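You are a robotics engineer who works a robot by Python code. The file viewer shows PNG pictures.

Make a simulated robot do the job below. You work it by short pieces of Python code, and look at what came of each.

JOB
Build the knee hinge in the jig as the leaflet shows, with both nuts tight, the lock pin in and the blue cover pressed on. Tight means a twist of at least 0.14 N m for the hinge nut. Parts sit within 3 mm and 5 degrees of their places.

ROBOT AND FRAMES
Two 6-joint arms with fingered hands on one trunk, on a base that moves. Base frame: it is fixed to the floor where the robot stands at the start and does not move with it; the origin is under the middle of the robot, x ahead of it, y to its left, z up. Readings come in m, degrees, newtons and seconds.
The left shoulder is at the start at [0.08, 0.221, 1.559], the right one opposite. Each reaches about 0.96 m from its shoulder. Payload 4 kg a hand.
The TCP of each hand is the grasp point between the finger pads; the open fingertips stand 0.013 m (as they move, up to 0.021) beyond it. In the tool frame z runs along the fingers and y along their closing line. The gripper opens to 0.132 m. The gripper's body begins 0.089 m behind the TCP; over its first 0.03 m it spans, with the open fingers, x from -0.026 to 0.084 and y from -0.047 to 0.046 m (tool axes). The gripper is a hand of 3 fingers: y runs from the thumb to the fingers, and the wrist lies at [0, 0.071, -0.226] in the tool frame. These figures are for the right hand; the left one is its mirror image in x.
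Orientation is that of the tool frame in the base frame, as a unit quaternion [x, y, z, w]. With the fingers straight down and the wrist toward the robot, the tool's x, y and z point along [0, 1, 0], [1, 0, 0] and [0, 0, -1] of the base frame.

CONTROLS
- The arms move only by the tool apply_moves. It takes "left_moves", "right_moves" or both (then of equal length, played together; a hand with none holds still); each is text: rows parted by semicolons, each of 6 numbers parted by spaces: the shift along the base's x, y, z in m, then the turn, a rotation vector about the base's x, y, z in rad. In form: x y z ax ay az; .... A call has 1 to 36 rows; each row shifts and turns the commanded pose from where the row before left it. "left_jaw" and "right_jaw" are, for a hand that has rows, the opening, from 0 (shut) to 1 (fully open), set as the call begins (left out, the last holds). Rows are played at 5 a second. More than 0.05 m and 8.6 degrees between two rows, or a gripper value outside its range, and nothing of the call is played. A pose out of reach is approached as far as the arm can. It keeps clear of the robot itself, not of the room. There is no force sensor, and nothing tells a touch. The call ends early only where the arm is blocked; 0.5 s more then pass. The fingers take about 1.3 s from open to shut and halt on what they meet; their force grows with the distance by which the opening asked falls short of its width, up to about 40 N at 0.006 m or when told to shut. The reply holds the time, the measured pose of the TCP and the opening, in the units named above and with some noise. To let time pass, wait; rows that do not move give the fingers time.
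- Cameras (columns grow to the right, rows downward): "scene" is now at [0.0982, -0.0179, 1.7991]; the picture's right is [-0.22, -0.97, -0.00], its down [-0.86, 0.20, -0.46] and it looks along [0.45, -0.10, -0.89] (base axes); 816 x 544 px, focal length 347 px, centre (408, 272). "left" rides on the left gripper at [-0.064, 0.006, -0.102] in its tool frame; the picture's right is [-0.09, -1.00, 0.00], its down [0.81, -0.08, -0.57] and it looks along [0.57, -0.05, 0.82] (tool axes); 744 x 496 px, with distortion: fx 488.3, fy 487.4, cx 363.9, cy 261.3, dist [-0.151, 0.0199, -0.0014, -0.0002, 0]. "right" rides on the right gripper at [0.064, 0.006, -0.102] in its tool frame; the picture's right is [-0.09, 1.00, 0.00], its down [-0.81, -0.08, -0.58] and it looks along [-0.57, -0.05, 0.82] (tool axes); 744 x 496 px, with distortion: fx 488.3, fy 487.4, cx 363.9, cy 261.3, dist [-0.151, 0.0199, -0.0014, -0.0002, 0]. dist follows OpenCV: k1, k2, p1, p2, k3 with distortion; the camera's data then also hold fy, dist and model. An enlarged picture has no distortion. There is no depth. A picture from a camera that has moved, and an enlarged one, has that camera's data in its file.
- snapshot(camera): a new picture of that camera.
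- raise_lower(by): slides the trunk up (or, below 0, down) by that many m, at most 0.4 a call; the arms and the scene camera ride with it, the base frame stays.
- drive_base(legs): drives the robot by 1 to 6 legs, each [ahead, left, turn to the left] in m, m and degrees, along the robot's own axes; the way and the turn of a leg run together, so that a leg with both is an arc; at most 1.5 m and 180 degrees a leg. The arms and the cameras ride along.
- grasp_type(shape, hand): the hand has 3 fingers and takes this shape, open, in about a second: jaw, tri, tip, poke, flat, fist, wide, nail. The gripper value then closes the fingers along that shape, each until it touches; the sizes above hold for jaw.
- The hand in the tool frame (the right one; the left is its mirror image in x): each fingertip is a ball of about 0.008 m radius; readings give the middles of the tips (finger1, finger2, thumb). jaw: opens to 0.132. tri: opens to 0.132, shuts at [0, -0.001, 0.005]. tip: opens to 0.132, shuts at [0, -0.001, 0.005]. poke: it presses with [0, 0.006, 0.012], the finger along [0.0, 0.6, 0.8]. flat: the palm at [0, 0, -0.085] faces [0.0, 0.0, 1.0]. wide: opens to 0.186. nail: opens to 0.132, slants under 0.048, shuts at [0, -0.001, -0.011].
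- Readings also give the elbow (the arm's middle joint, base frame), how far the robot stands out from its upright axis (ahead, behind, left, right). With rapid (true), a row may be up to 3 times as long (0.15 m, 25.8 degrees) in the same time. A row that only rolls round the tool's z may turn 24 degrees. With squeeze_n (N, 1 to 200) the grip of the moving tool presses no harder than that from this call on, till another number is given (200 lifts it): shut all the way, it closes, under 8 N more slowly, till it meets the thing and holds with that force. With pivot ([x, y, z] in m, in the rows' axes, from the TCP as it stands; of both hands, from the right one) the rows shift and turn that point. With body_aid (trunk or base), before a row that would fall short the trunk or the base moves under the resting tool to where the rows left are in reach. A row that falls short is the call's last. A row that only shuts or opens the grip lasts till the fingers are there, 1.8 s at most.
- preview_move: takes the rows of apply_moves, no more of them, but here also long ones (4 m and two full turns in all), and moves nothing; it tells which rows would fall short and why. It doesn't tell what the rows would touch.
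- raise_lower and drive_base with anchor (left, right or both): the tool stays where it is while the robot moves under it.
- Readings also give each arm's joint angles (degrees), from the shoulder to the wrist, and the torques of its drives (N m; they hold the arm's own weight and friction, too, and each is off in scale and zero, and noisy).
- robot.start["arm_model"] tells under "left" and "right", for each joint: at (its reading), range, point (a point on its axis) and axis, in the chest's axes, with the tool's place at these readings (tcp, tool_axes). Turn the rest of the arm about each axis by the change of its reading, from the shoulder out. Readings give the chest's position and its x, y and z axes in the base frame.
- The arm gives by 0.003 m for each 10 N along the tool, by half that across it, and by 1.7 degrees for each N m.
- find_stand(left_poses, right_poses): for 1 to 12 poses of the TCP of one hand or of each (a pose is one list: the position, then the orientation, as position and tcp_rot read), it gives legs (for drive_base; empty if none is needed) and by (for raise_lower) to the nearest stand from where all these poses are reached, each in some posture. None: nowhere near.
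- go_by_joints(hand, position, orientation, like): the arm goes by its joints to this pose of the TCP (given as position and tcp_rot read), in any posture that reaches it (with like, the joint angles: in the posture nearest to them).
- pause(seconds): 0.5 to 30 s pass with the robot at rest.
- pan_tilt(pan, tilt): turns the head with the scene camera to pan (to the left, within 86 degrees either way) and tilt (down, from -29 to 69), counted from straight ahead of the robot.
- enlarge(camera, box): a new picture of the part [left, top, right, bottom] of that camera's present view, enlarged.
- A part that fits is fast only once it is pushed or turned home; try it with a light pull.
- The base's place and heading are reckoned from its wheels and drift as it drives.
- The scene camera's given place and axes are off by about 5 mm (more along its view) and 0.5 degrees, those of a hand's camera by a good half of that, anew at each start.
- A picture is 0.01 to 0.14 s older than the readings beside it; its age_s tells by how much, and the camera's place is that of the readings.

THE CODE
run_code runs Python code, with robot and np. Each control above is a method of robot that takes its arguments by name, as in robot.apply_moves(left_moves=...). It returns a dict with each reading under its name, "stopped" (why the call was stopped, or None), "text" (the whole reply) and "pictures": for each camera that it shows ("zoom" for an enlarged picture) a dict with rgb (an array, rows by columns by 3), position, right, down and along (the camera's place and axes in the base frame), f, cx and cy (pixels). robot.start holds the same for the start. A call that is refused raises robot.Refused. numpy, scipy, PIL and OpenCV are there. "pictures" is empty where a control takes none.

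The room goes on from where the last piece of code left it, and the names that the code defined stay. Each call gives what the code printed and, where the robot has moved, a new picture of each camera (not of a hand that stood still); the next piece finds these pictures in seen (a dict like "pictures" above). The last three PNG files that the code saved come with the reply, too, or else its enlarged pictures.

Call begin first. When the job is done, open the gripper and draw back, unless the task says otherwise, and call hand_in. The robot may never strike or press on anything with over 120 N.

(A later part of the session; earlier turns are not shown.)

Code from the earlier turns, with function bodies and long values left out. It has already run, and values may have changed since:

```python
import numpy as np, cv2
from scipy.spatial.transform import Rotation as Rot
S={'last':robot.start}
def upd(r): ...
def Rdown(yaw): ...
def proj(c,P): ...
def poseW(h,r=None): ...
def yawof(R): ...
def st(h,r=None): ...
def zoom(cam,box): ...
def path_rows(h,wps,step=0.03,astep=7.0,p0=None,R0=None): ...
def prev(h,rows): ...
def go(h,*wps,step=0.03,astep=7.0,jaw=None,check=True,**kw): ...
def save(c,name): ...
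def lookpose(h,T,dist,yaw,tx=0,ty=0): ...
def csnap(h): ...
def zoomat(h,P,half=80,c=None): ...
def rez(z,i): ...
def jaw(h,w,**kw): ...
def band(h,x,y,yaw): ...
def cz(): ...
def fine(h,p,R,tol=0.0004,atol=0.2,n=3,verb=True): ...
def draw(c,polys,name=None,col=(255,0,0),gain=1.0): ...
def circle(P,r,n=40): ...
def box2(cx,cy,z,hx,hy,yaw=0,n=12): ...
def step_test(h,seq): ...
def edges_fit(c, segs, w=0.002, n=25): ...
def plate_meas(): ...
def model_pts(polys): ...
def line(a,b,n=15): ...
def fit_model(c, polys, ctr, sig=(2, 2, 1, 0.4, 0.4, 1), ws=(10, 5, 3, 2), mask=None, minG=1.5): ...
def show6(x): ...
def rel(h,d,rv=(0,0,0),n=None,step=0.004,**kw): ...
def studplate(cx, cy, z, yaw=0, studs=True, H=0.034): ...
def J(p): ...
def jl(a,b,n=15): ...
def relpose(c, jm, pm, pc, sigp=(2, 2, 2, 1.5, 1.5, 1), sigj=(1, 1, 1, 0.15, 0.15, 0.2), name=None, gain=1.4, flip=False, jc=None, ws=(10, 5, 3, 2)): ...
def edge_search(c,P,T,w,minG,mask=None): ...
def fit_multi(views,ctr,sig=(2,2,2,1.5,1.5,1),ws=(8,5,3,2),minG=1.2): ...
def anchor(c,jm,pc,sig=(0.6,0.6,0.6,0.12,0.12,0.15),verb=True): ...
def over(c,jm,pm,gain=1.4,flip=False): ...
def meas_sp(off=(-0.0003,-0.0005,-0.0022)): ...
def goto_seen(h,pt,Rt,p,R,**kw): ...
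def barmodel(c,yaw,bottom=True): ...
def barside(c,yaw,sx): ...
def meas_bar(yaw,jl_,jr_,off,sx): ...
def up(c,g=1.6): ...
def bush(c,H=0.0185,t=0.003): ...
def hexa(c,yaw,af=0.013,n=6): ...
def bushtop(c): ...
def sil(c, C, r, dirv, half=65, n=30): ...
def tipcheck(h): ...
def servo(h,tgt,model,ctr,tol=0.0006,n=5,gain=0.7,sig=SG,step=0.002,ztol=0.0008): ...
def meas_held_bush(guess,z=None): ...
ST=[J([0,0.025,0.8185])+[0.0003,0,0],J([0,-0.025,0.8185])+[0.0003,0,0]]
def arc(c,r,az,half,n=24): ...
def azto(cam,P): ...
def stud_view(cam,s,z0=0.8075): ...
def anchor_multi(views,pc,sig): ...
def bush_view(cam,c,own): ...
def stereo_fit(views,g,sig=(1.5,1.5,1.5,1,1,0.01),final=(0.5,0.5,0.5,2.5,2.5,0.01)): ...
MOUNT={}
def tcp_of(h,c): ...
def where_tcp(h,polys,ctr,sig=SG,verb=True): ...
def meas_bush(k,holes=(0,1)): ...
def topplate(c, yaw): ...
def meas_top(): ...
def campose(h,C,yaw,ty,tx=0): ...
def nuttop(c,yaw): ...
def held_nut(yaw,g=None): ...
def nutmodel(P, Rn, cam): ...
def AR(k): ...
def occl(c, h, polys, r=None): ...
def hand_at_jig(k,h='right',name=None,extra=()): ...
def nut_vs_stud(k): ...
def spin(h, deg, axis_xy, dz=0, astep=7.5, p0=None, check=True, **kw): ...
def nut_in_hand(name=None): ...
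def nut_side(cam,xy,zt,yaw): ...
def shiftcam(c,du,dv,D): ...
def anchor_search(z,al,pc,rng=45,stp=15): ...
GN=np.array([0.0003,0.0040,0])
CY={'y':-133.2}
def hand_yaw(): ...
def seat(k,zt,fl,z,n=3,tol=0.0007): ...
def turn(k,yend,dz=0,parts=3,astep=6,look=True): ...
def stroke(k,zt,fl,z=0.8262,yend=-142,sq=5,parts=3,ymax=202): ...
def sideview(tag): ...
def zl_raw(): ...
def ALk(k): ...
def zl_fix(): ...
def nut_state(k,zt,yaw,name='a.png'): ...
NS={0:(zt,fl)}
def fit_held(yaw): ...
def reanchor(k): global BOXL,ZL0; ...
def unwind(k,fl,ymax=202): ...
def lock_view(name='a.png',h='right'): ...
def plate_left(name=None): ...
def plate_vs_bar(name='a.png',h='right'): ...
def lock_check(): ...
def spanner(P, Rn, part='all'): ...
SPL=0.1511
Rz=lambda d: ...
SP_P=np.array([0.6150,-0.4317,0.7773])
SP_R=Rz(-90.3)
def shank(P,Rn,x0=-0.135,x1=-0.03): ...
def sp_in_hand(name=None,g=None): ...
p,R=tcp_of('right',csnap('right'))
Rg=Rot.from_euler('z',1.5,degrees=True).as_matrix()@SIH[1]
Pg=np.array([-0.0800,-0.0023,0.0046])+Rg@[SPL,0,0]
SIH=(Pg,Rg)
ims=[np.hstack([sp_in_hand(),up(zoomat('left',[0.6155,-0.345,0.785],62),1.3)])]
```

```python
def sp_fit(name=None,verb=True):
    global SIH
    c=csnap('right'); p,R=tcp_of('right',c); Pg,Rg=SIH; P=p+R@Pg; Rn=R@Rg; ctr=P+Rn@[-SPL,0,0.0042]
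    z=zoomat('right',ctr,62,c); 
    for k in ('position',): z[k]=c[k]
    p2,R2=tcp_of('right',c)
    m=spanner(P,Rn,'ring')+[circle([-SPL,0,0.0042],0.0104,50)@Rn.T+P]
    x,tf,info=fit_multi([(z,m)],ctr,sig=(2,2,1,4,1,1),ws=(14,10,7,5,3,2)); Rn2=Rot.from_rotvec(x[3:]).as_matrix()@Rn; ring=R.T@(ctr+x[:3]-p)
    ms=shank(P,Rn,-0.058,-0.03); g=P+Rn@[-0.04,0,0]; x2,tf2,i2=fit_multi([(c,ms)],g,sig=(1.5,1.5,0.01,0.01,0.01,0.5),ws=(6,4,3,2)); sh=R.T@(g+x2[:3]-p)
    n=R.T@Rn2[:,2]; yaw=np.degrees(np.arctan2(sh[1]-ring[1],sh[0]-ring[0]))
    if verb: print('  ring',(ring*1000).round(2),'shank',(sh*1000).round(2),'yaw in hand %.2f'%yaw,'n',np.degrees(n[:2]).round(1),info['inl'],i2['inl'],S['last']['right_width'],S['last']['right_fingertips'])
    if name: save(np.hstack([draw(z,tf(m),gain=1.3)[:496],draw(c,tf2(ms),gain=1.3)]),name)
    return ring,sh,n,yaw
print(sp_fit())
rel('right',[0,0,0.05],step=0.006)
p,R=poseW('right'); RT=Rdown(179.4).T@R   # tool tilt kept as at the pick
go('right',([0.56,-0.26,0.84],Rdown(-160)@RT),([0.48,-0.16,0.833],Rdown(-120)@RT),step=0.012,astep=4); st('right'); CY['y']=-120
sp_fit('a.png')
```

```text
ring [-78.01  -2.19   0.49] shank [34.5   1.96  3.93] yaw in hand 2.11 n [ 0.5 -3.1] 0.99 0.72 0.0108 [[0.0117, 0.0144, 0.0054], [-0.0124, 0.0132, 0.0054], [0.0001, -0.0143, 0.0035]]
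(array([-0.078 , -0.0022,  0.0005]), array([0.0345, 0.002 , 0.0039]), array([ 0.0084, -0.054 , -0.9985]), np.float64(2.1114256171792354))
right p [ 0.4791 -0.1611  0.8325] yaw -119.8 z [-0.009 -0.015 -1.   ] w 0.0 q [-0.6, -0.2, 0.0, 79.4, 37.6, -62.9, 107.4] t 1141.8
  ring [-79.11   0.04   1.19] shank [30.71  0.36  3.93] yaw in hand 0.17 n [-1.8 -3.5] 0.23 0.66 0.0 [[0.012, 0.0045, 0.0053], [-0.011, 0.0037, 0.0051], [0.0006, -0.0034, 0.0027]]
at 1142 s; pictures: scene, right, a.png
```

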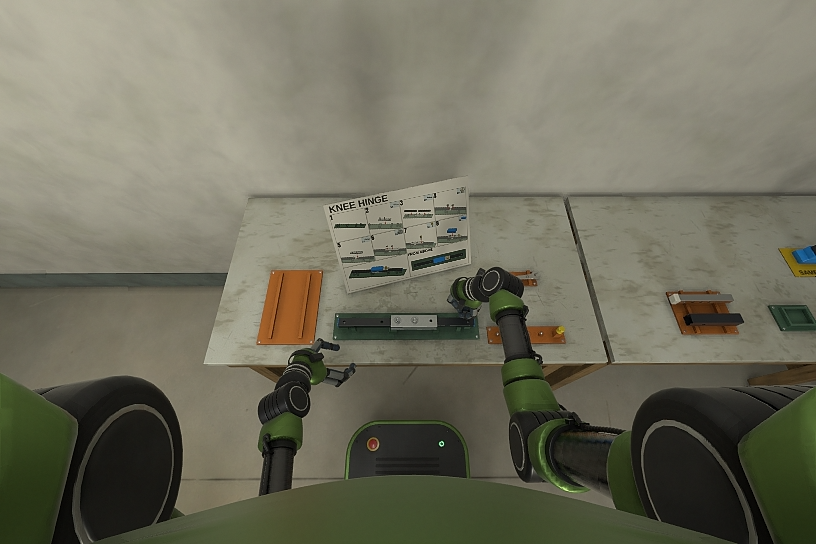

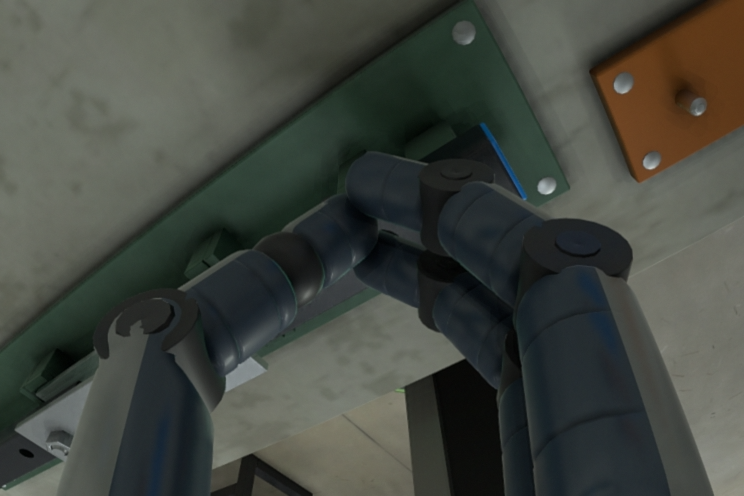

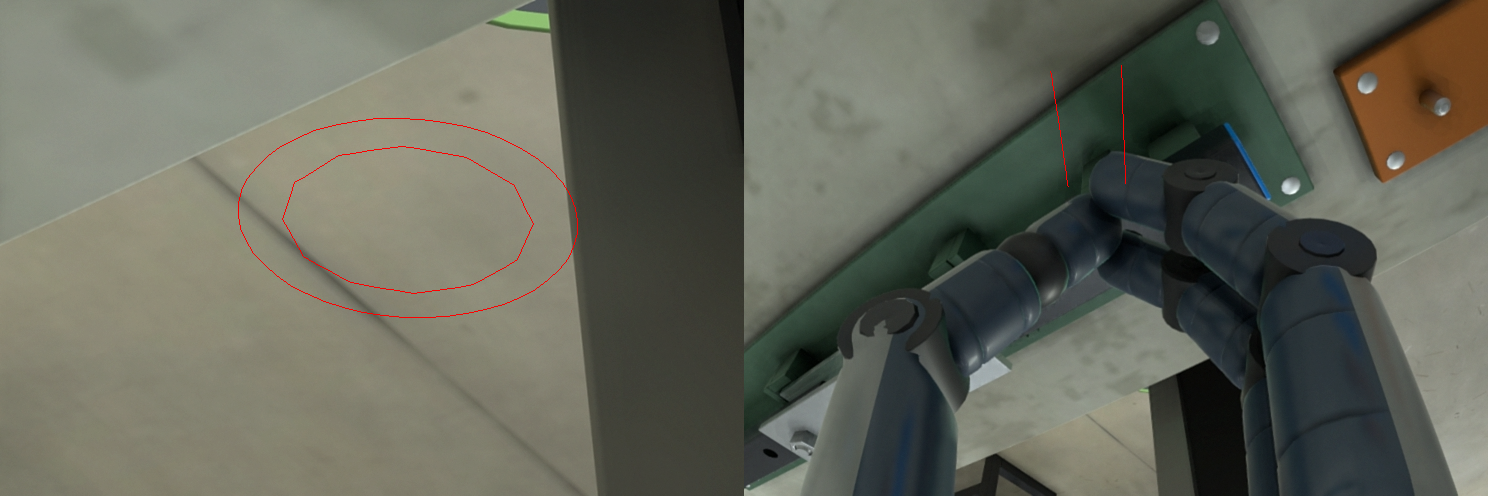

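```python
zl=zoomat('left',[0.6,-0.33,0.78],75); save(up(zl,1.3),'a.png')
rel('right',[-0.02,0.02,0.05],step=0.01)
z=zoom('scene',[470,250,590,330]); save(z,'b.png')
```

```text
at 1143 s; pictures: scene, right, a.png, b.png
```

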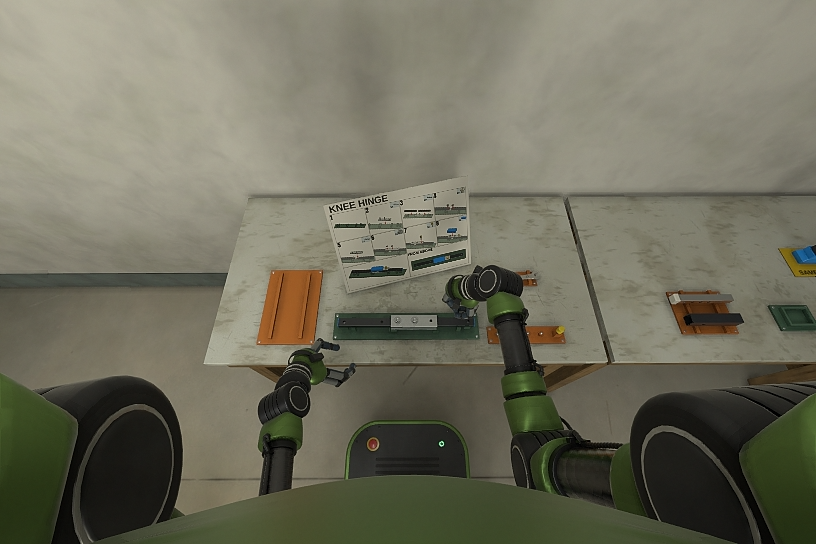

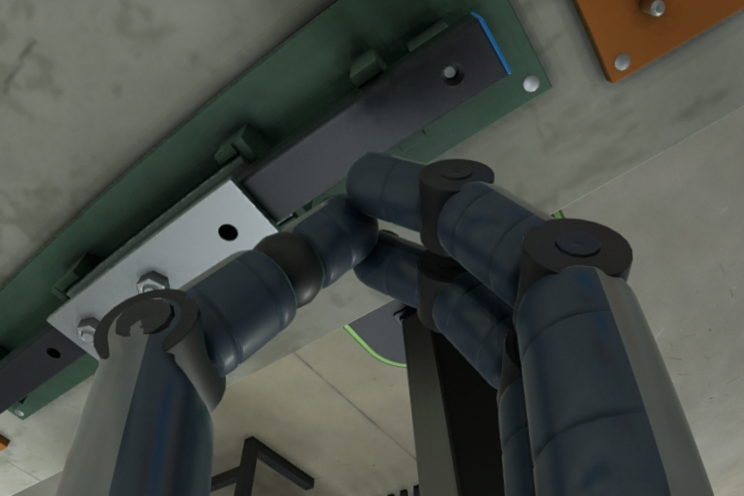

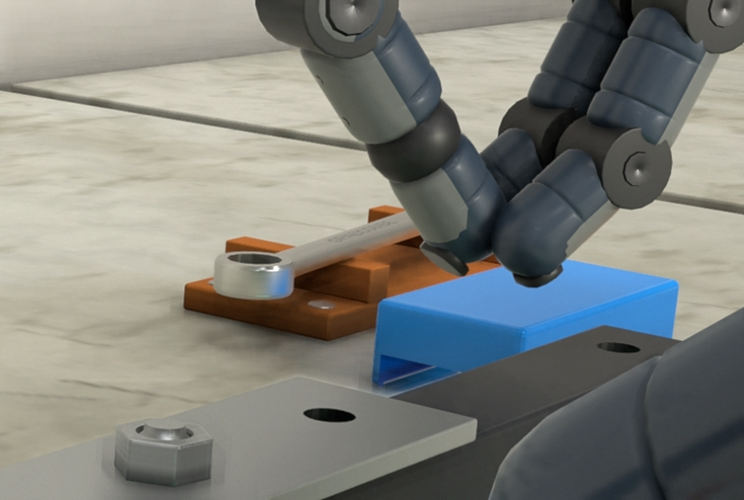

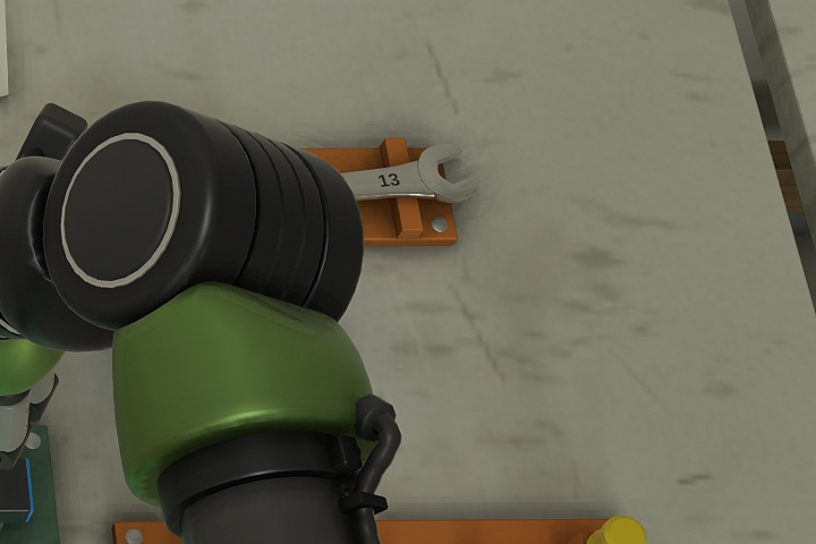

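```python
jaw('right',0.02)
go('right',([0.456,-0.06,0.86],-110),(ST[0]+[0,0,0.022],-100),step=0.02); CY['y']=-100
p,R=tcp_of('right',csnap('right')); spin('right',170-hand_yaw(),p[:2],p0=p,astep=8.4); CY['y']=170; st('right')
z=zoom('scene',[470,250,590,330]); save(z,'b.png')
def steps(n,d,g=None,dz=0,log=None,verb=True):
    out=[]
    for i in range(n):
        p,R=poseW('right'); spin('right',d,(p+R@(GN if g is None else g))[:2],p0=p,astep=abs(d)/2+1e-6,dz=dz,check=False); r=S['last']; CY['y']+=d
        out.append(r['right_joint torques']+[CY['y'],(yawof(poseW('right')[1])-CY['y']+180)%360-180,poseW('right')[0][2],r['right_width']])
        if not S['ok']: break
    out=np.array(out)
    if verb: print('T7',out[:,6].round(2).tolist(),'mean %.3f sd %.3f'%(out[:,6].mean(),out[:,6].std()),'| lag mean %.2f sd %.2f'%(out[:,8].mean(),out[:,8].std()),'z %.4f'%out[:,9].mean())
    return out
F1=steps(15,-4); F2=steps(15,4)
print(robot.start['arm_model']['right'])
```

```text
right p [0.4573 0.0289 0.8406] yaw 170.1 z [ 0.003  0.    -1.   ] w 0.0188 q [-40.6, 5.5, 0.0, 73.7, -36.4, -56.7, -115.6] t 1154.4
T7 [0.12, 0.06, 0.11, 0.11, 0.04, 0.12, 0.1, 0.09, 0.1, 0.09, 0.11, 0.09, 0.09, 0.09, 0.07] mean 0.093 sd 0.021 | lag mean 0.24 sd 0.08 z 0.8404
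T7 [0.04, 0.01, 0.03, 0.07, 0.04, 0.1, 0.06, 0.03, 0.13, 0.06, 0.04, 0.02, 0.05, 0.03, 0.02] mean 0.049 sd 0.031 | lag mean -0.11 sd 0.13 z 0.8405
{'at': [63.2, 10.76, 0.0, 80.82, -37.06, -108.05, -69.79], 'range': [[-107.0, 107.0], [-66.0, 124.0], [0.0, 0.0], [2.0, 147.0], [-164.0, 164.0], [-115.0, 115.0], [-172.0, 172.0]], 'point': [[0.076, -0.2179, 0.1043], [0.0763, -0.2181, 0.0007], [0.086, -0.237, -0.1098], [0.1255, -0.3145, -0.3603], [0.1754, -0.4131, -0.395], [0.2802, -0.6206, -0.3879], [0.2354, -0.6208, -0.4417]], 'axis': [[0.0024, -0.0018, -1.0], [-0.8926, -0.4508, -0.0013], [0.0, 0.0, 0.0], [-0.8926, -0.4508, -0.0013], [0.4506, -0.8922, 0.0301], [-0.7212, -0.3439, 0.6013], [-0.6399, -0.0019, -0.7685]], 'slides': [False, False, False, False, False, False, False], 'tcp': [0.2103, -0.6212, -0.6138], 'tool_axes': [[0.0001, 1.0, -0.0025], [1.0, -0.0001, 0.0038], [0.0038, -0.0025, -1.0]]}
at 1180 s; pictures: scene, right, b.png
```

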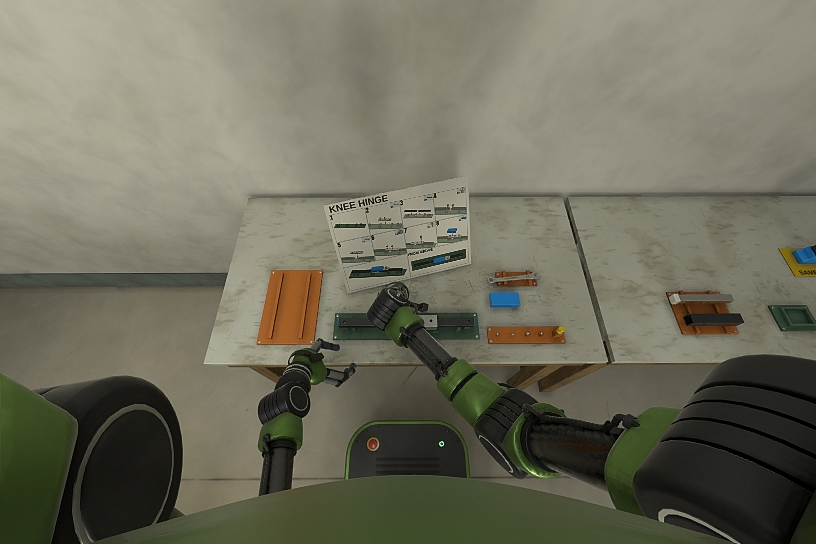

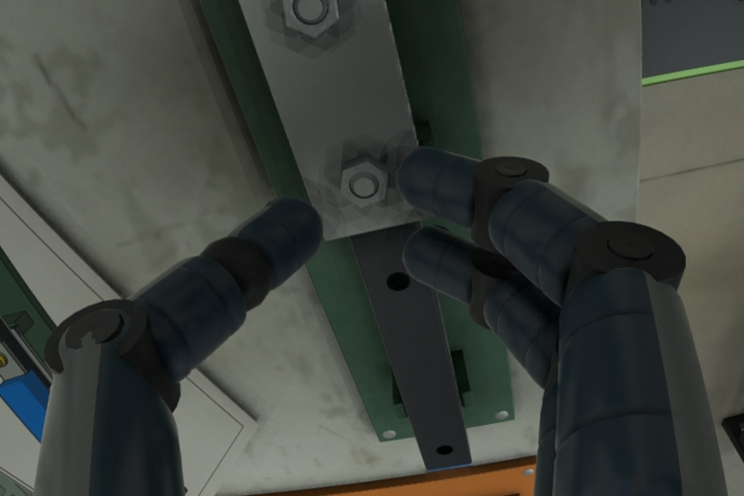

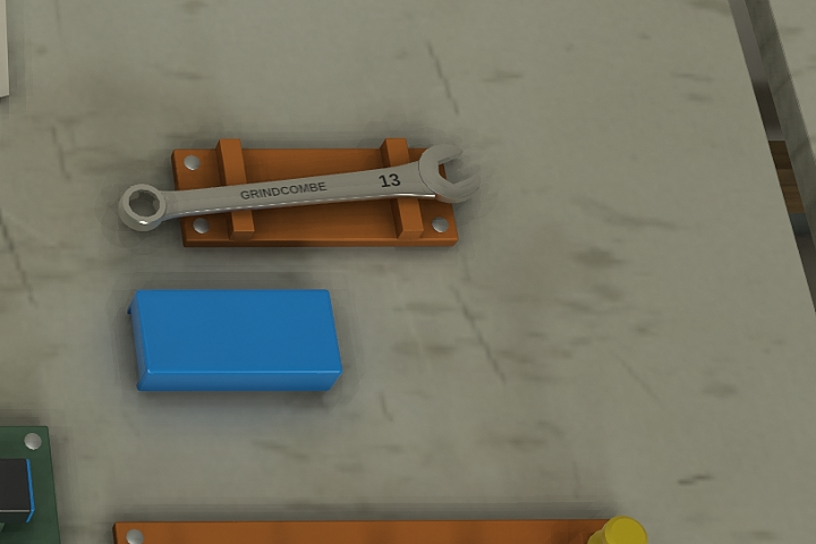

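```python
np.set_printoptions(linewidth=200,suppress=True)
print(F1[:,:8].round(2)); print(F2[::-1,:8].round(2)); print([k for k in S['last'].keys()])
```

```text
[[ -0.9   10.69  -0.59   8.19  -0.35  -0.14   0.12 166.  ]
 [ -1.55  11.35  -0.43   7.73  -0.37  -0.18   0.06 162.  ]
 [ -0.31  10.9   -0.43   7.66  -0.3   -0.15   0.11 158.  ]
 [ -1.57  11.38  -0.43   8.78  -0.3   -0.22   0.11 154.  ]
 [ -0.2   11.92  -0.39   7.7   -0.33  -0.25   0.04 150.  ]
 [ -0.92  12.07  -0.55   7.71  -0.25  -0.27   0.12 146.  ]
 [ -1.44  12.52  -0.42   7.53  -0.36  -0.35   0.1  142.  ]
 [ -0.65  12.71  -0.33   7.62  -0.3   -0.36   0.09 138.  ]
 [ -0.27  13.05  -0.53   7.64  -0.3   -0.36   0.1  134.  ]
 [ -0.31  13.21  -0.34   7.57  -0.22  -0.42   0.09 130.  ]
 [ -0.66  13.22  -0.48   7.49  -0.23  -0.46   0.11 126.  ]
 [ -0.36  13.74  -0.68   7.37  -0.27  -0.47   0.09 122.  ]
 [ -1.34  13.67  -0.54   7.48  -0.23  -0.49   0.09 118.  ]
 [ -0.21  14.3   -0.55   7.3   -0.22  -0.5    0.09 114.  ]
 [ -0.02  14.48  -0.72   7.32  -0.26  -0.56   0.07 110.  ]]
[[ -0.09   9.95  -0.27   8.44  -0.18   0.05   0.02 170.  ]
 [ -0.18  10.21  -0.57   8.6   -0.2    0.02   0.03 166.  ]
 [ -0.31  10.43  -0.41   8.65  -0.22  -0.06   0.05 162.  ]
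 [ -1.18  10.49  -0.25   8.61  -0.38  -0.07   0.02 158.  ]
 [ -0.62  10.88  -0.63   8.41  -0.22  -0.12   0.04 154.  ]
 [ -0.18  12.1   -0.55   7.83  -0.25  -0.17   0.06 150.  ]
 [ -1.22  11.37  -0.54   7.64  -0.41  -0.16   0.13 146.  ]
 [ -1.14  11.4   -0.38   8.33  -0.38  -0.18   0.03 142.  ]
 [ -1.22  11.89  -0.62   7.68  -0.36  -0.23   0.06 138.  ]
 [ -0.41  12.18  -0.78   8.03  -0.31  -0.24   0.1  134.  ]
 [ -0.15  12.08  -0.54   7.92  -0.39  -0.28   0.04 130.  ]
 [ -1.34  12.51  -0.6    7.88  -0.33  -0.43   0.07 126.  ]
 [ -0.62  12.49  -0.66   7.95  -0.33  -0.34   0.03 122.  ]
 [ -0.58  12.98  -0.26   8.01  -0.4   -0.36   0.01 118.  ]
 [ -1.15  13.28  -0.5    7.92  -0.41  -0.39   0.04 114.  ]]
['stopped', 'text', 'time', 'left_position', 'left_tcp_rot', 'left_width', 'left_shape', 'left_fingertips', 'left_joint angles', 'left_joint torques', 'left_elbow', 'right_position', 'right_tcp_rot', 'right_width', 'right_shape', 'right_fingertips', 'right_joint angles', 'right_joint torques', 'right_elbow', "right joints allow a turn about the tool's z of", 'trunk travel left (down, up)', 'robot x, y, heading', 'stands out', 'chest position', 'chest axes', 'head pan, tilt', 'pictures']
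at 1180 s; pictures: none, as the robot has not moved
```

```python
AMr=robot.start['arm_model']['right']
def jac(q,off):
    Rm=np.eye(3); t=np.zeros(3); ax=[]; pt=[]
    for i in range(7):
        a=np.array(AMr['axis'][i]); P=np.array(AMr['point'][i])
        if np.linalg.norm(a)==0: continue
        a=a/np.linalg.norm(a); ax.append(Rm@a); pt.append(Rm@P+t)
        Ri=Rot.from_rotvec(a*np.radians(q[i]-AMr['at'][i])).as_matrix(); t=Rm@(P-Ri@P)+t; Rm=Rm@Ri
    Rt=Rm@np.array(AMr['tool_axes']).T; tcp=Rm@np.array(AMr['tcp'])+t; C=tcp+Rt@off
    return np.array([np.r_[Rt.T@np.cross(a,C-P),Rt.T@a] for a,P in zip(ax,pt)])   # rows: joints; wrench in the tool frame
JI=[0,1,3,4,5,6]; SGT=np.array([0.6,0.5,0.4,0.05,0.04,0.025])
def baseline(F): 
    cf=np.polyfit(F[:,7],F[:,JI],2); return lambda y:np.array([y*y,y,1])@cf
def wrench(tq,q,base,off):
    A=jac(q,off); b=np.array(tq)[JI]-base
    A=np.vstack([A/SGT[:,None],np.eye(6)[3:5]/0.05]); b=np.r_[b/SGT,0,0]; W=np.linalg.lstsq(A,b,rcond=None)[0]
    return W,np.sqrt(np.diag(np.linalg.inv(A.T@A)))
def steps(n,d,g=None,dz=0,base=None,verb=True):
    out=[]; g=GN if g is None else g
    for i in range(n):
        p,R=poseW('right'); spin('right',d,(p+R@g)[:2],p0=p,astep=abs(d)/2+1e-6,dz=dz,check=False); r=S['last']; CY['y']+=d; p=poseW('right')[0]
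        W=wrench(r['right_joint torques'],r['right_joint angles'],base(CY['y']),g+[0,0,p[2]-0.8175])[0] if base else np.zeros(6)
        out.append(r['right_joint torques']+[CY['y'],(yawof(poseW('right')[1])-CY['y']+180)%360-180,p[2],r['right_width']]+list(W))
        if not S['ok']: break
    out=np.array(out)
    if verb and base: print('twist',out[:,16].round(2).tolist(),'mean %.3f'%out[:,16].mean(),'| F',out[:,11:14].mean(0).round(1),'| lag',out[:,8].round(1).tolist(),'z %.4f'%out[:,9].mean(),S['last']['right_fingertips'])
    return out
B0=baseline(F1); r=S['last']; print(wrench(r['right_joint torques'],r['right_joint angles'],B0(170),GN+[0,0,0.01]))
y1=unwind(0,NS[0][1],175); print(y1)
e=seat(0,0.8175,NS[0][1],0.8266)
r=jaw('right',0.011,squeeze_n=5); r=jaw('right',0,squeeze_n=5); print(r['right_width'],r['right_fingertips'],wrench(r['right_joint torques'],r['right_joint angles'],B0(CY['y']),GN+[0,0,0.01])[0].round(2))
T1=steps(12,-4,base=B0)
z,inf=zl_fix(); save(up(z,1.6),'a.png')
```

```text
(array([-0.4889,  0.5093,  0.3979, -0.011 , -0.0143, -0.1654]), array([0.2572, 0.4681, 1.0285, 0.0495, 0.0497, 0.0355]))
159.9418654597371
 cam fix mm [ 0.4   0.78 -0.99] deg [ 0.13 -0.21 -0.11] 208 0.93
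  seat err [  1.69  -2.57 -14.94] tilt [-0.004  0.001]
 cam fix mm [-0.74 -0.78 -0.63] deg [ 0.05 -0.19 -0.07] 218 0.93
  seat err [0.6  0.5  0.34] tilt [-0.004  0.001]
 cam fix mm [-1.72 -0.78 -1.71] deg [ 0.12 -0.21 -0.16] 223 0.91
  seat err [-0.08  0.03  0.  ] tilt [-0.005  0.001]
0.0001 [[0.0119, 0.0073, 0.005], [-0.012, 0.0069, 0.0066], [-0.0002, -0.006, 0.0041]] [ 0.19 -1.49  3.01 -0.01  0.   -0.04]
twist [0.04, 0.04, 0.04, 0.06, -0.0, 0.03, 0.02, -0.0, -0.01, 0.01, 0.02, 0.06] mean 0.027 | F [-0.2 -0.8  3.8] | lag [0.4, -0.0, 0.3, 0.2, 0.1, 0.2, 0.1, 0.1, 0.3, 0.4, 0.0, 0.3] z 0.8271 [[0.0116, 0.0038, 0.0042], [-0.0128, 0.0042, 0.0049], [-0.0001, -0.0039, 0.0012]]
at 1198 s; pictures: scene, right, b.png, a.png
```

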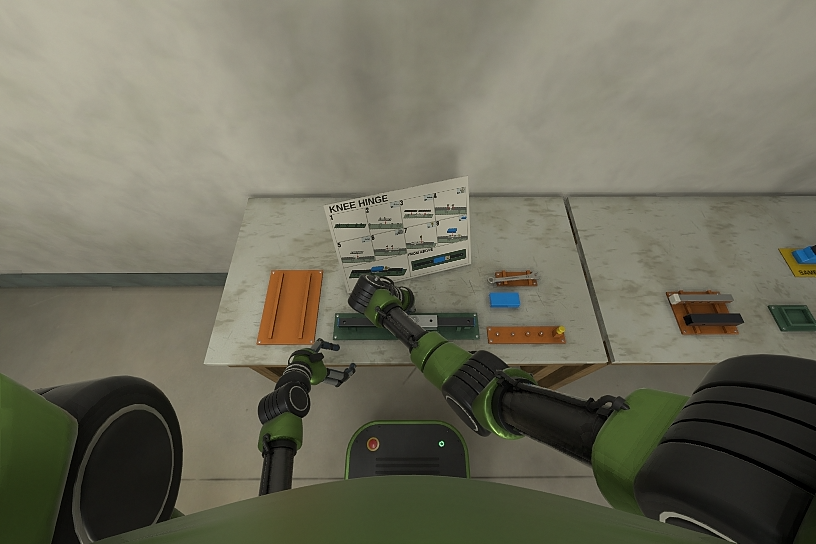

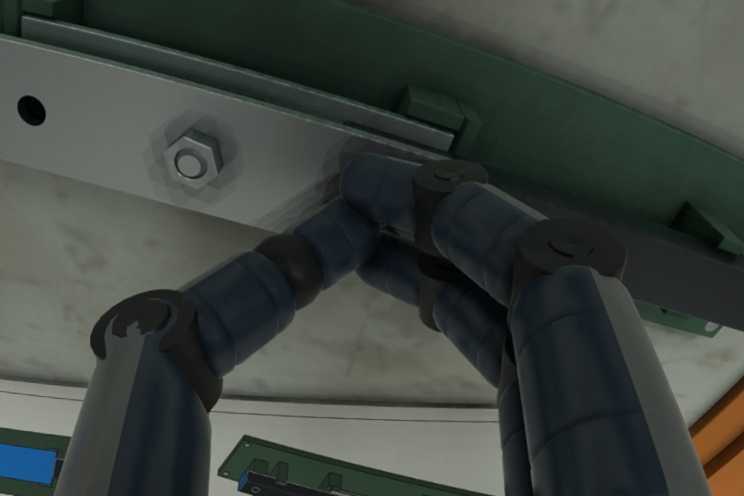

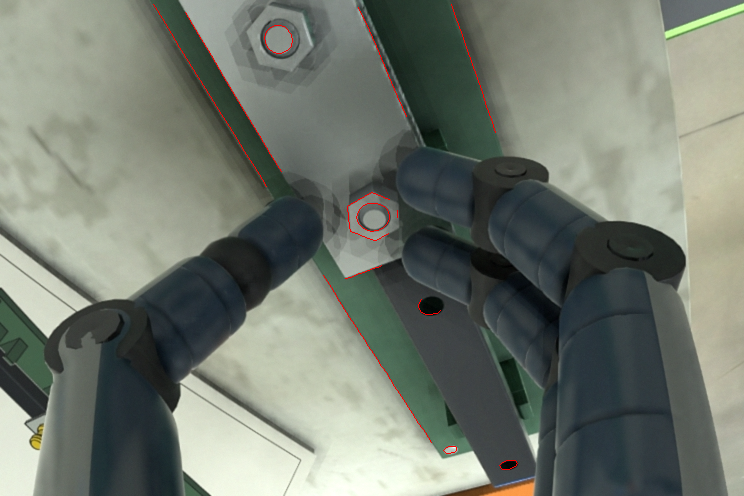

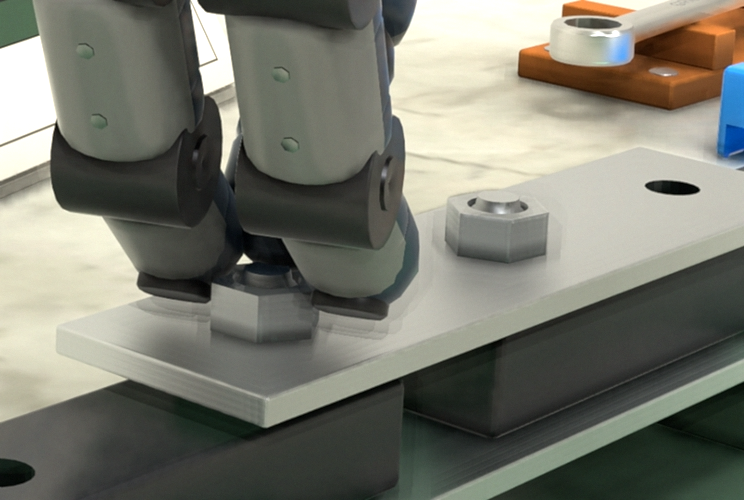

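```python
def wr(base,g=GN):
    r=S['last']; return wrench(r['right_joint torques'],r['right_joint angles'],base(CY['y']),g+[0,0,0.01])[0].round(2)
def lv(k=0):
    z,inf=zl_fix(); return up(z,1.7)
jaw('right',0.02); rel('right',[0,0,0.012],step=0.004); NS[0]=nut_state(0,*NS[0],name=None or 'c.png')
y1=unwind(0,NS[0][1],175); print(y1)
e=seat(0,0.8175,NS[0][1],0.8266); ims=[]
r=jaw('right',0.011,squeeze_n=5); r=jaw('right',0,squeeze_n=5)
rel('right',[0,0,-0.0015],n=3); r=jaw('right',0,squeeze_n=15); rel('right',[0,0,-0.0015],n=3); print(S['last']['right_width'],S['last']['right_fingertips'],wr(B0)); ims.append(lv())
T1=steps(6,-4,base=B0); ims.append(lv())
rel('right',[0,0,-0.0025],n=4); print(wr(B0)); ims.append(lv())
T2=steps(6,-4,base=B0); ims.append(lv())
save(np.vstack([np.hstack(ims[:2]),np.hstack(ims[2:4])]),'a.png')
```

```text
(3, 2, 0.98) nut top z 0.8174 gap mm -0.09 flats at 32.7 score 0.89
152.65395957345896
 cam fix mm [-0.75 -0.01 -0.01] deg [ 0.12 -0.06 -0.07] 206 0.93
  seat err [ -0.35  -0.09 -11.7 ] tilt [-0.003  0.   ]
 cam fix mm [-0.11 -0.3  -0.62] deg [ 0.13 -0.12 -0.13] 203 0.92
  seat err [ 0.01  0.05 -0.34] tilt [-0.004  0.   ]
0.0 [[0.0125, 0.006, 0.005], [-0.0123, 0.0051, 0.0049], [-0.0004, -0.0039, 0.002]] [-0.14 -2.06 10.84  0.01 -0.01 -0.05]
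twist [0.05, 0.08, 0.1, 0.09, 0.11, 0.1] mean 0.087 | F [ 0.3 -1.9  9.7] | lag [0.1, 0.2, -0.1, -0.1, 0.4, -0.1] z 0.8267 [[0.0125, 0.006, 0.005], [-0.0123, 0.0051, 0.0049], [-0.0004, -0.0039, 0.002]]
[-0.37 -2.43 14.78  0.    0.    0.01]
twist [0.08, 0.09, 0.13, 0.09, 0.09, 0.1] mean 0.095 | F [-1.3 -1.3 16. ] | lag [-0.0, 0.1, 0.0, 0.0, 0.2, 0.1] z 0.8271 [[0.0127, 0.0053, 0.004], [-0.0116, 0.0071, 0.0045], [-0.0004, -0.0039, 0.002]]
at 1221 s; pictures: scene, right, c.png, b.png, a.png
```

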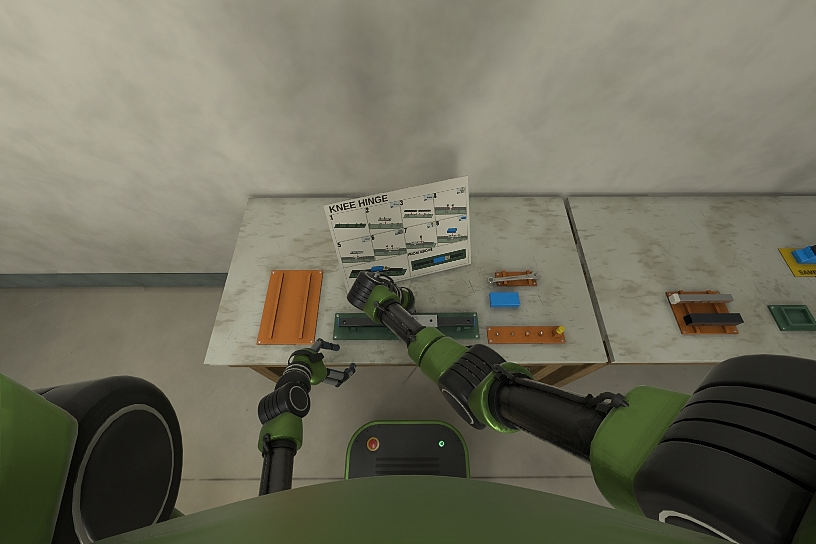

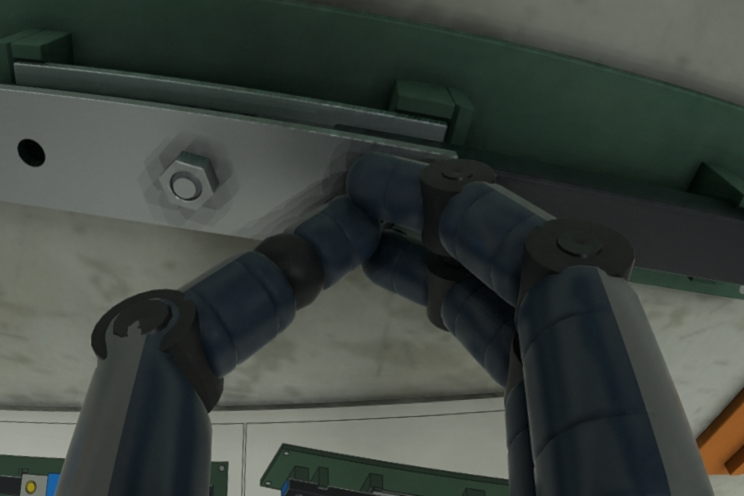

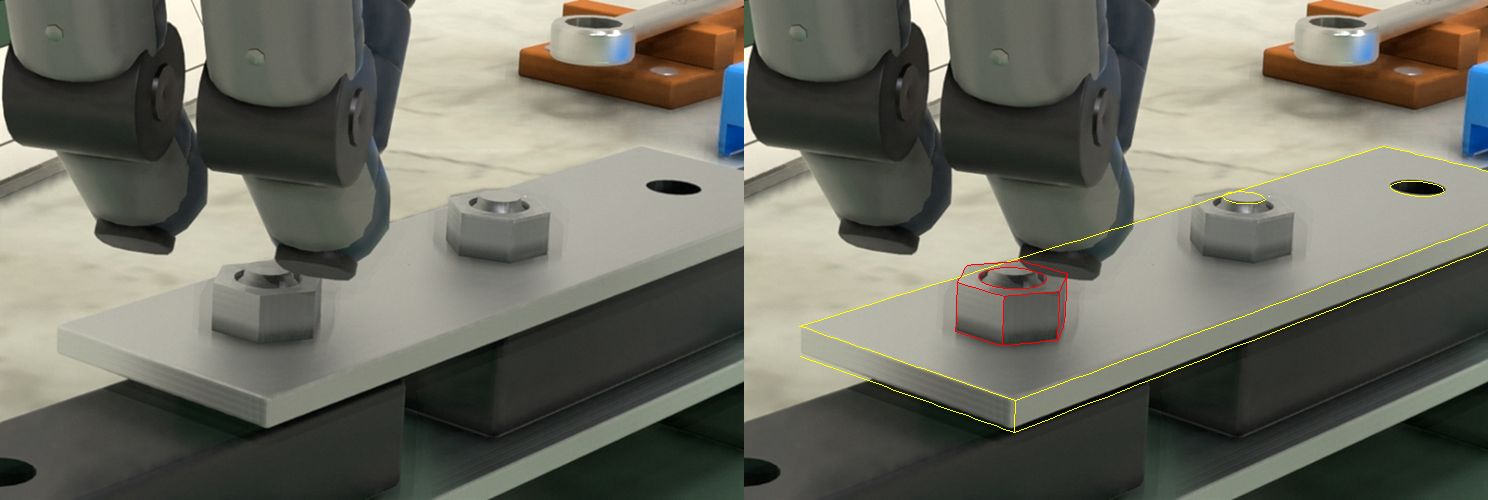

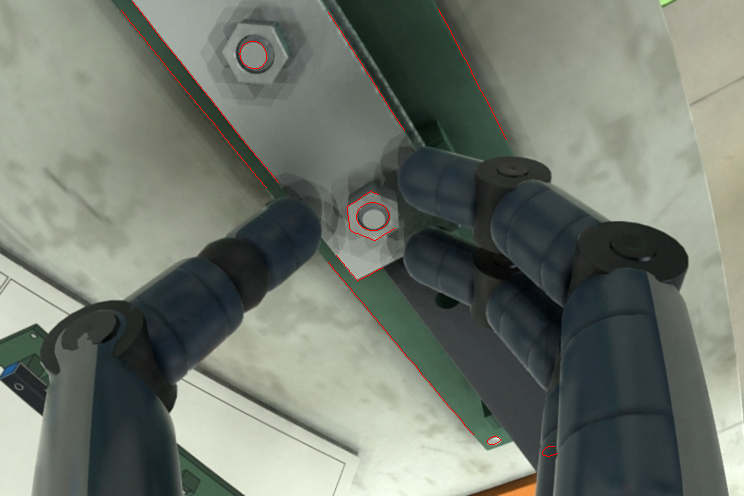

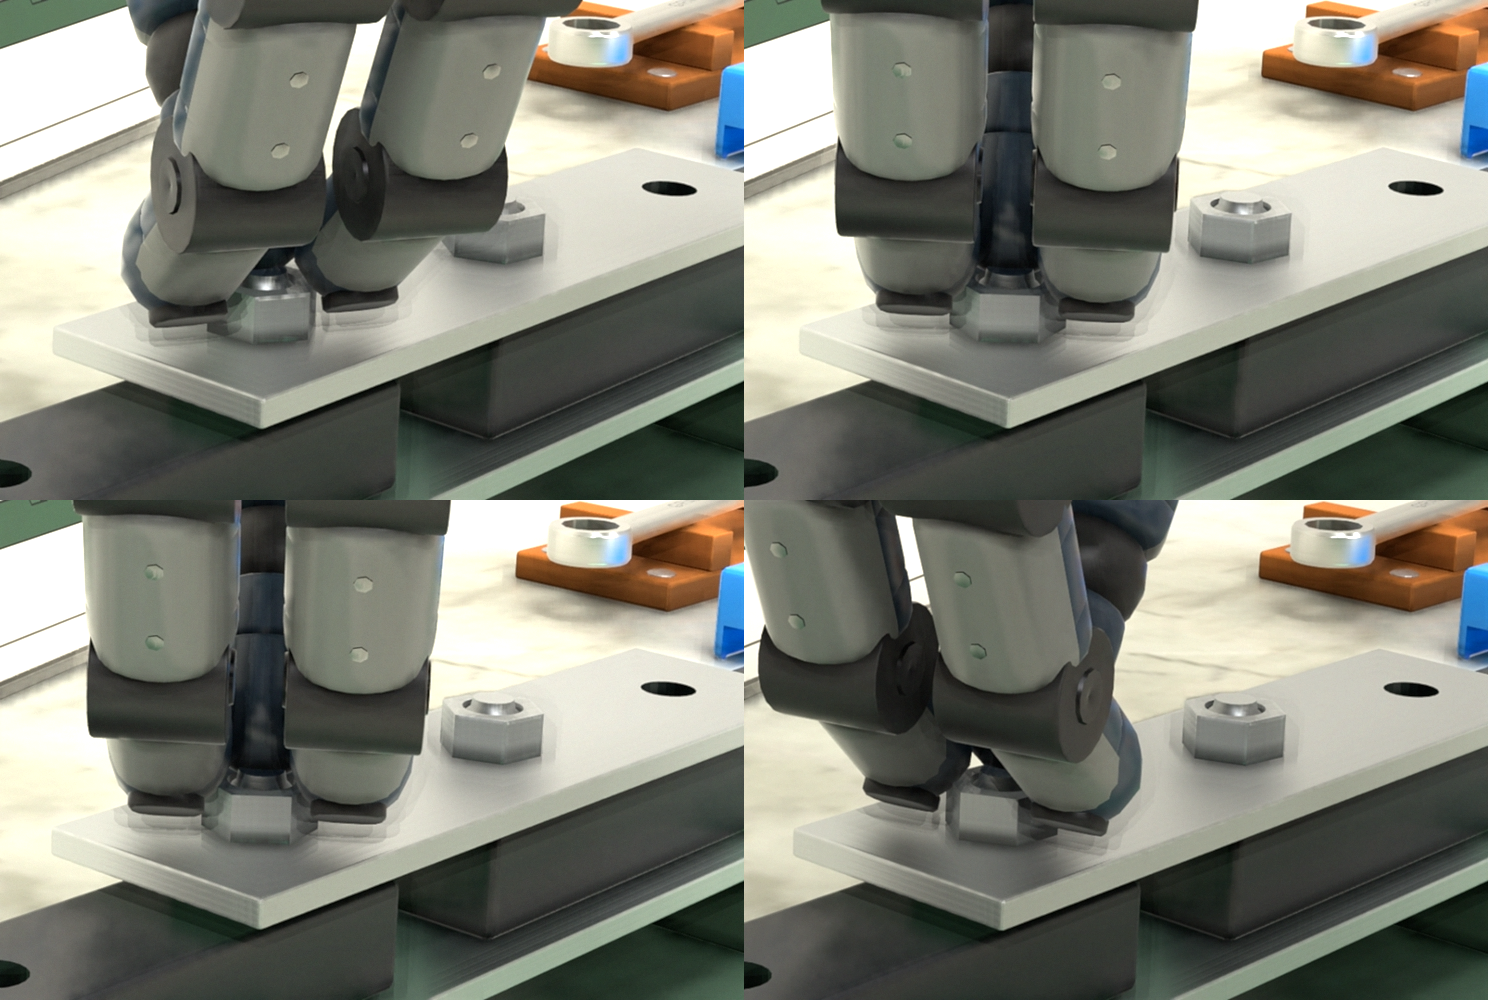

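```python
def release(down):
    rel('right',[0,0,down],n=4); jaw('right',0.02,squeeze_n=5); rel('right',[0,0,0.015],step=0.004)
def nut_angle(k,fl):
    # hand's own camera, from above
    c=csnap('right'); P=np.array([ST[k][0],ST[k][1],0.8174]); z=zoomat('right',P,62,c); best=None
    x,tf,info=fit_multi([(z,[circle(ST[k],0.003,40)])],ST[k],sig=(1.5,1.5,0.01,0.01,0.01,0.01),ws=(22,14,8,5,3,2)); 
    for P0 in (P,P+x[:3]):
      for dy in (-20,0,20):
        m=nuttop(P0,fl+dy); x2,tf,info=fit_multi([(z,m)],P0,sig=(1,1,0.01,0.01,0.01,10),ws=(10,7,5,3,2),minG=0.8); s=info['inl']*info['n']
        if best is None or s>best[0]: best=(s,fl+dy+np.degrees(x2[5]),tf(m))
    return best[1]%60,round(best[0]),draw(z,best[2],gain=1.6)
def tight_stroke(k,down,sq,n=12,base=None,ymax=175):
    base=base or B0
    y1=unwind(k,NS[k][1],ymax); e=seat(k,0.8175,NS[k][1],0.8266); ims=[]
    if np.linalg.norm(e)>0.0016: print('not seated'); return
    jaw('right',0.011,squeeze_n=5); jaw('right',0,squeeze_n=5)
    rel('right',[0,0,-0.0015],n=3); jaw('right',0,squeeze_n=sq); rel('right',[0,0,-(down-0.0015)],step=0.0007); print('start yaw %.1f'%y1,S['last']['right_fingertips'],wr(base)); ims.append(lv())
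    T=[]
    for i in range(3): T.append(steps(n//3,-4,base=base)); ims.append(lv())
    save(np.vstack([np.hstack(ims[:2]),np.hstack(ims[2:4])]),'a.png')
    release(down); f0=NS[k][1]; NS[k]=nut_state(k,0.8173,NS[k][1]-20,name='c.png'); print('hand turned',4*n,'nut turned %.1f (mod 60)'%((f0-NS[k][1])%60)); return np.vstack(T)
release(0.0055); NS[0]=nut_state(0,0.8173,-15,name='c.png'); print(nut_angle(0,NS[0][1])[:2])
T=tight_stroke(0,0.0075,20)
```

```text
(4, 2, 0.97) nut top z 0.8174 gap mm -0.14 flats at 56.7 score 0.92
(np.float64(56.232543454513305), 71)
 cam fix mm [-0.94  0.05  0.41] deg [0.08 0.06 0.18] 199 0.86
  seat err [ -0.23   0.77 -15.22] tilt [ 0.004 -0.001]
 cam fix mm [-1.    1.25 -0.74] deg [0.12 0.27 0.16] 196 0.93
  seat err [-0.27  0.13 -0.19] tilt [ 0.006 -0.002]
start yaw 116.7 [[0.0119, 0.006, 0.0051], [-0.0129, 0.0046, 0.0053], [0.0009, -0.0034, 0.0022]] [-4.26  0.53 22.74  0.01 -0.   -0.09]
twist [0.08, 0.1, 0.05, 0.1] mean 0.082 | F [-4.1  1.2 22. ] | lag [0.3, 0.1, 0.2, 0.1] z 0.8264 [[0.0119, 0.006, 0.0051], [-0.012, 0.0058, 0.0044], [0.0009, -0.0034, 0.0022]]
twist [0.0, 0.14, 0.11, 0.02] mean 0.069 | F [-3.2  3.8 22.7] | lag [0.3, 0.1, 0.4, 0.0] z 0.8271 [[0.0118, 0.0049, 0.0045], [-0.0123, 0.0021, 0.0029], [0.0, -0.0032, 0.0012]]
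twist [0.04, 0.08, 0.12, 0.05] mean 0.074 | F [-0.8  7.8 21.2] | lag [0.2, -0.2, 0.1, -0.1] z 0.8258 [[0.0125, 0.0027, 0.002], [-0.0123, 0.0021, 0.0029], [0.0, -0.0023, 0.001]]
(7, 2, 0.97) nut top z 0.8173 gap mm -0.19 flats at 43.0 score 0.93
hand turned 48 nut turned 13.7 (mod 60)
at 1251 s; pictures: scene, right, b.png, a.png, c.png
```

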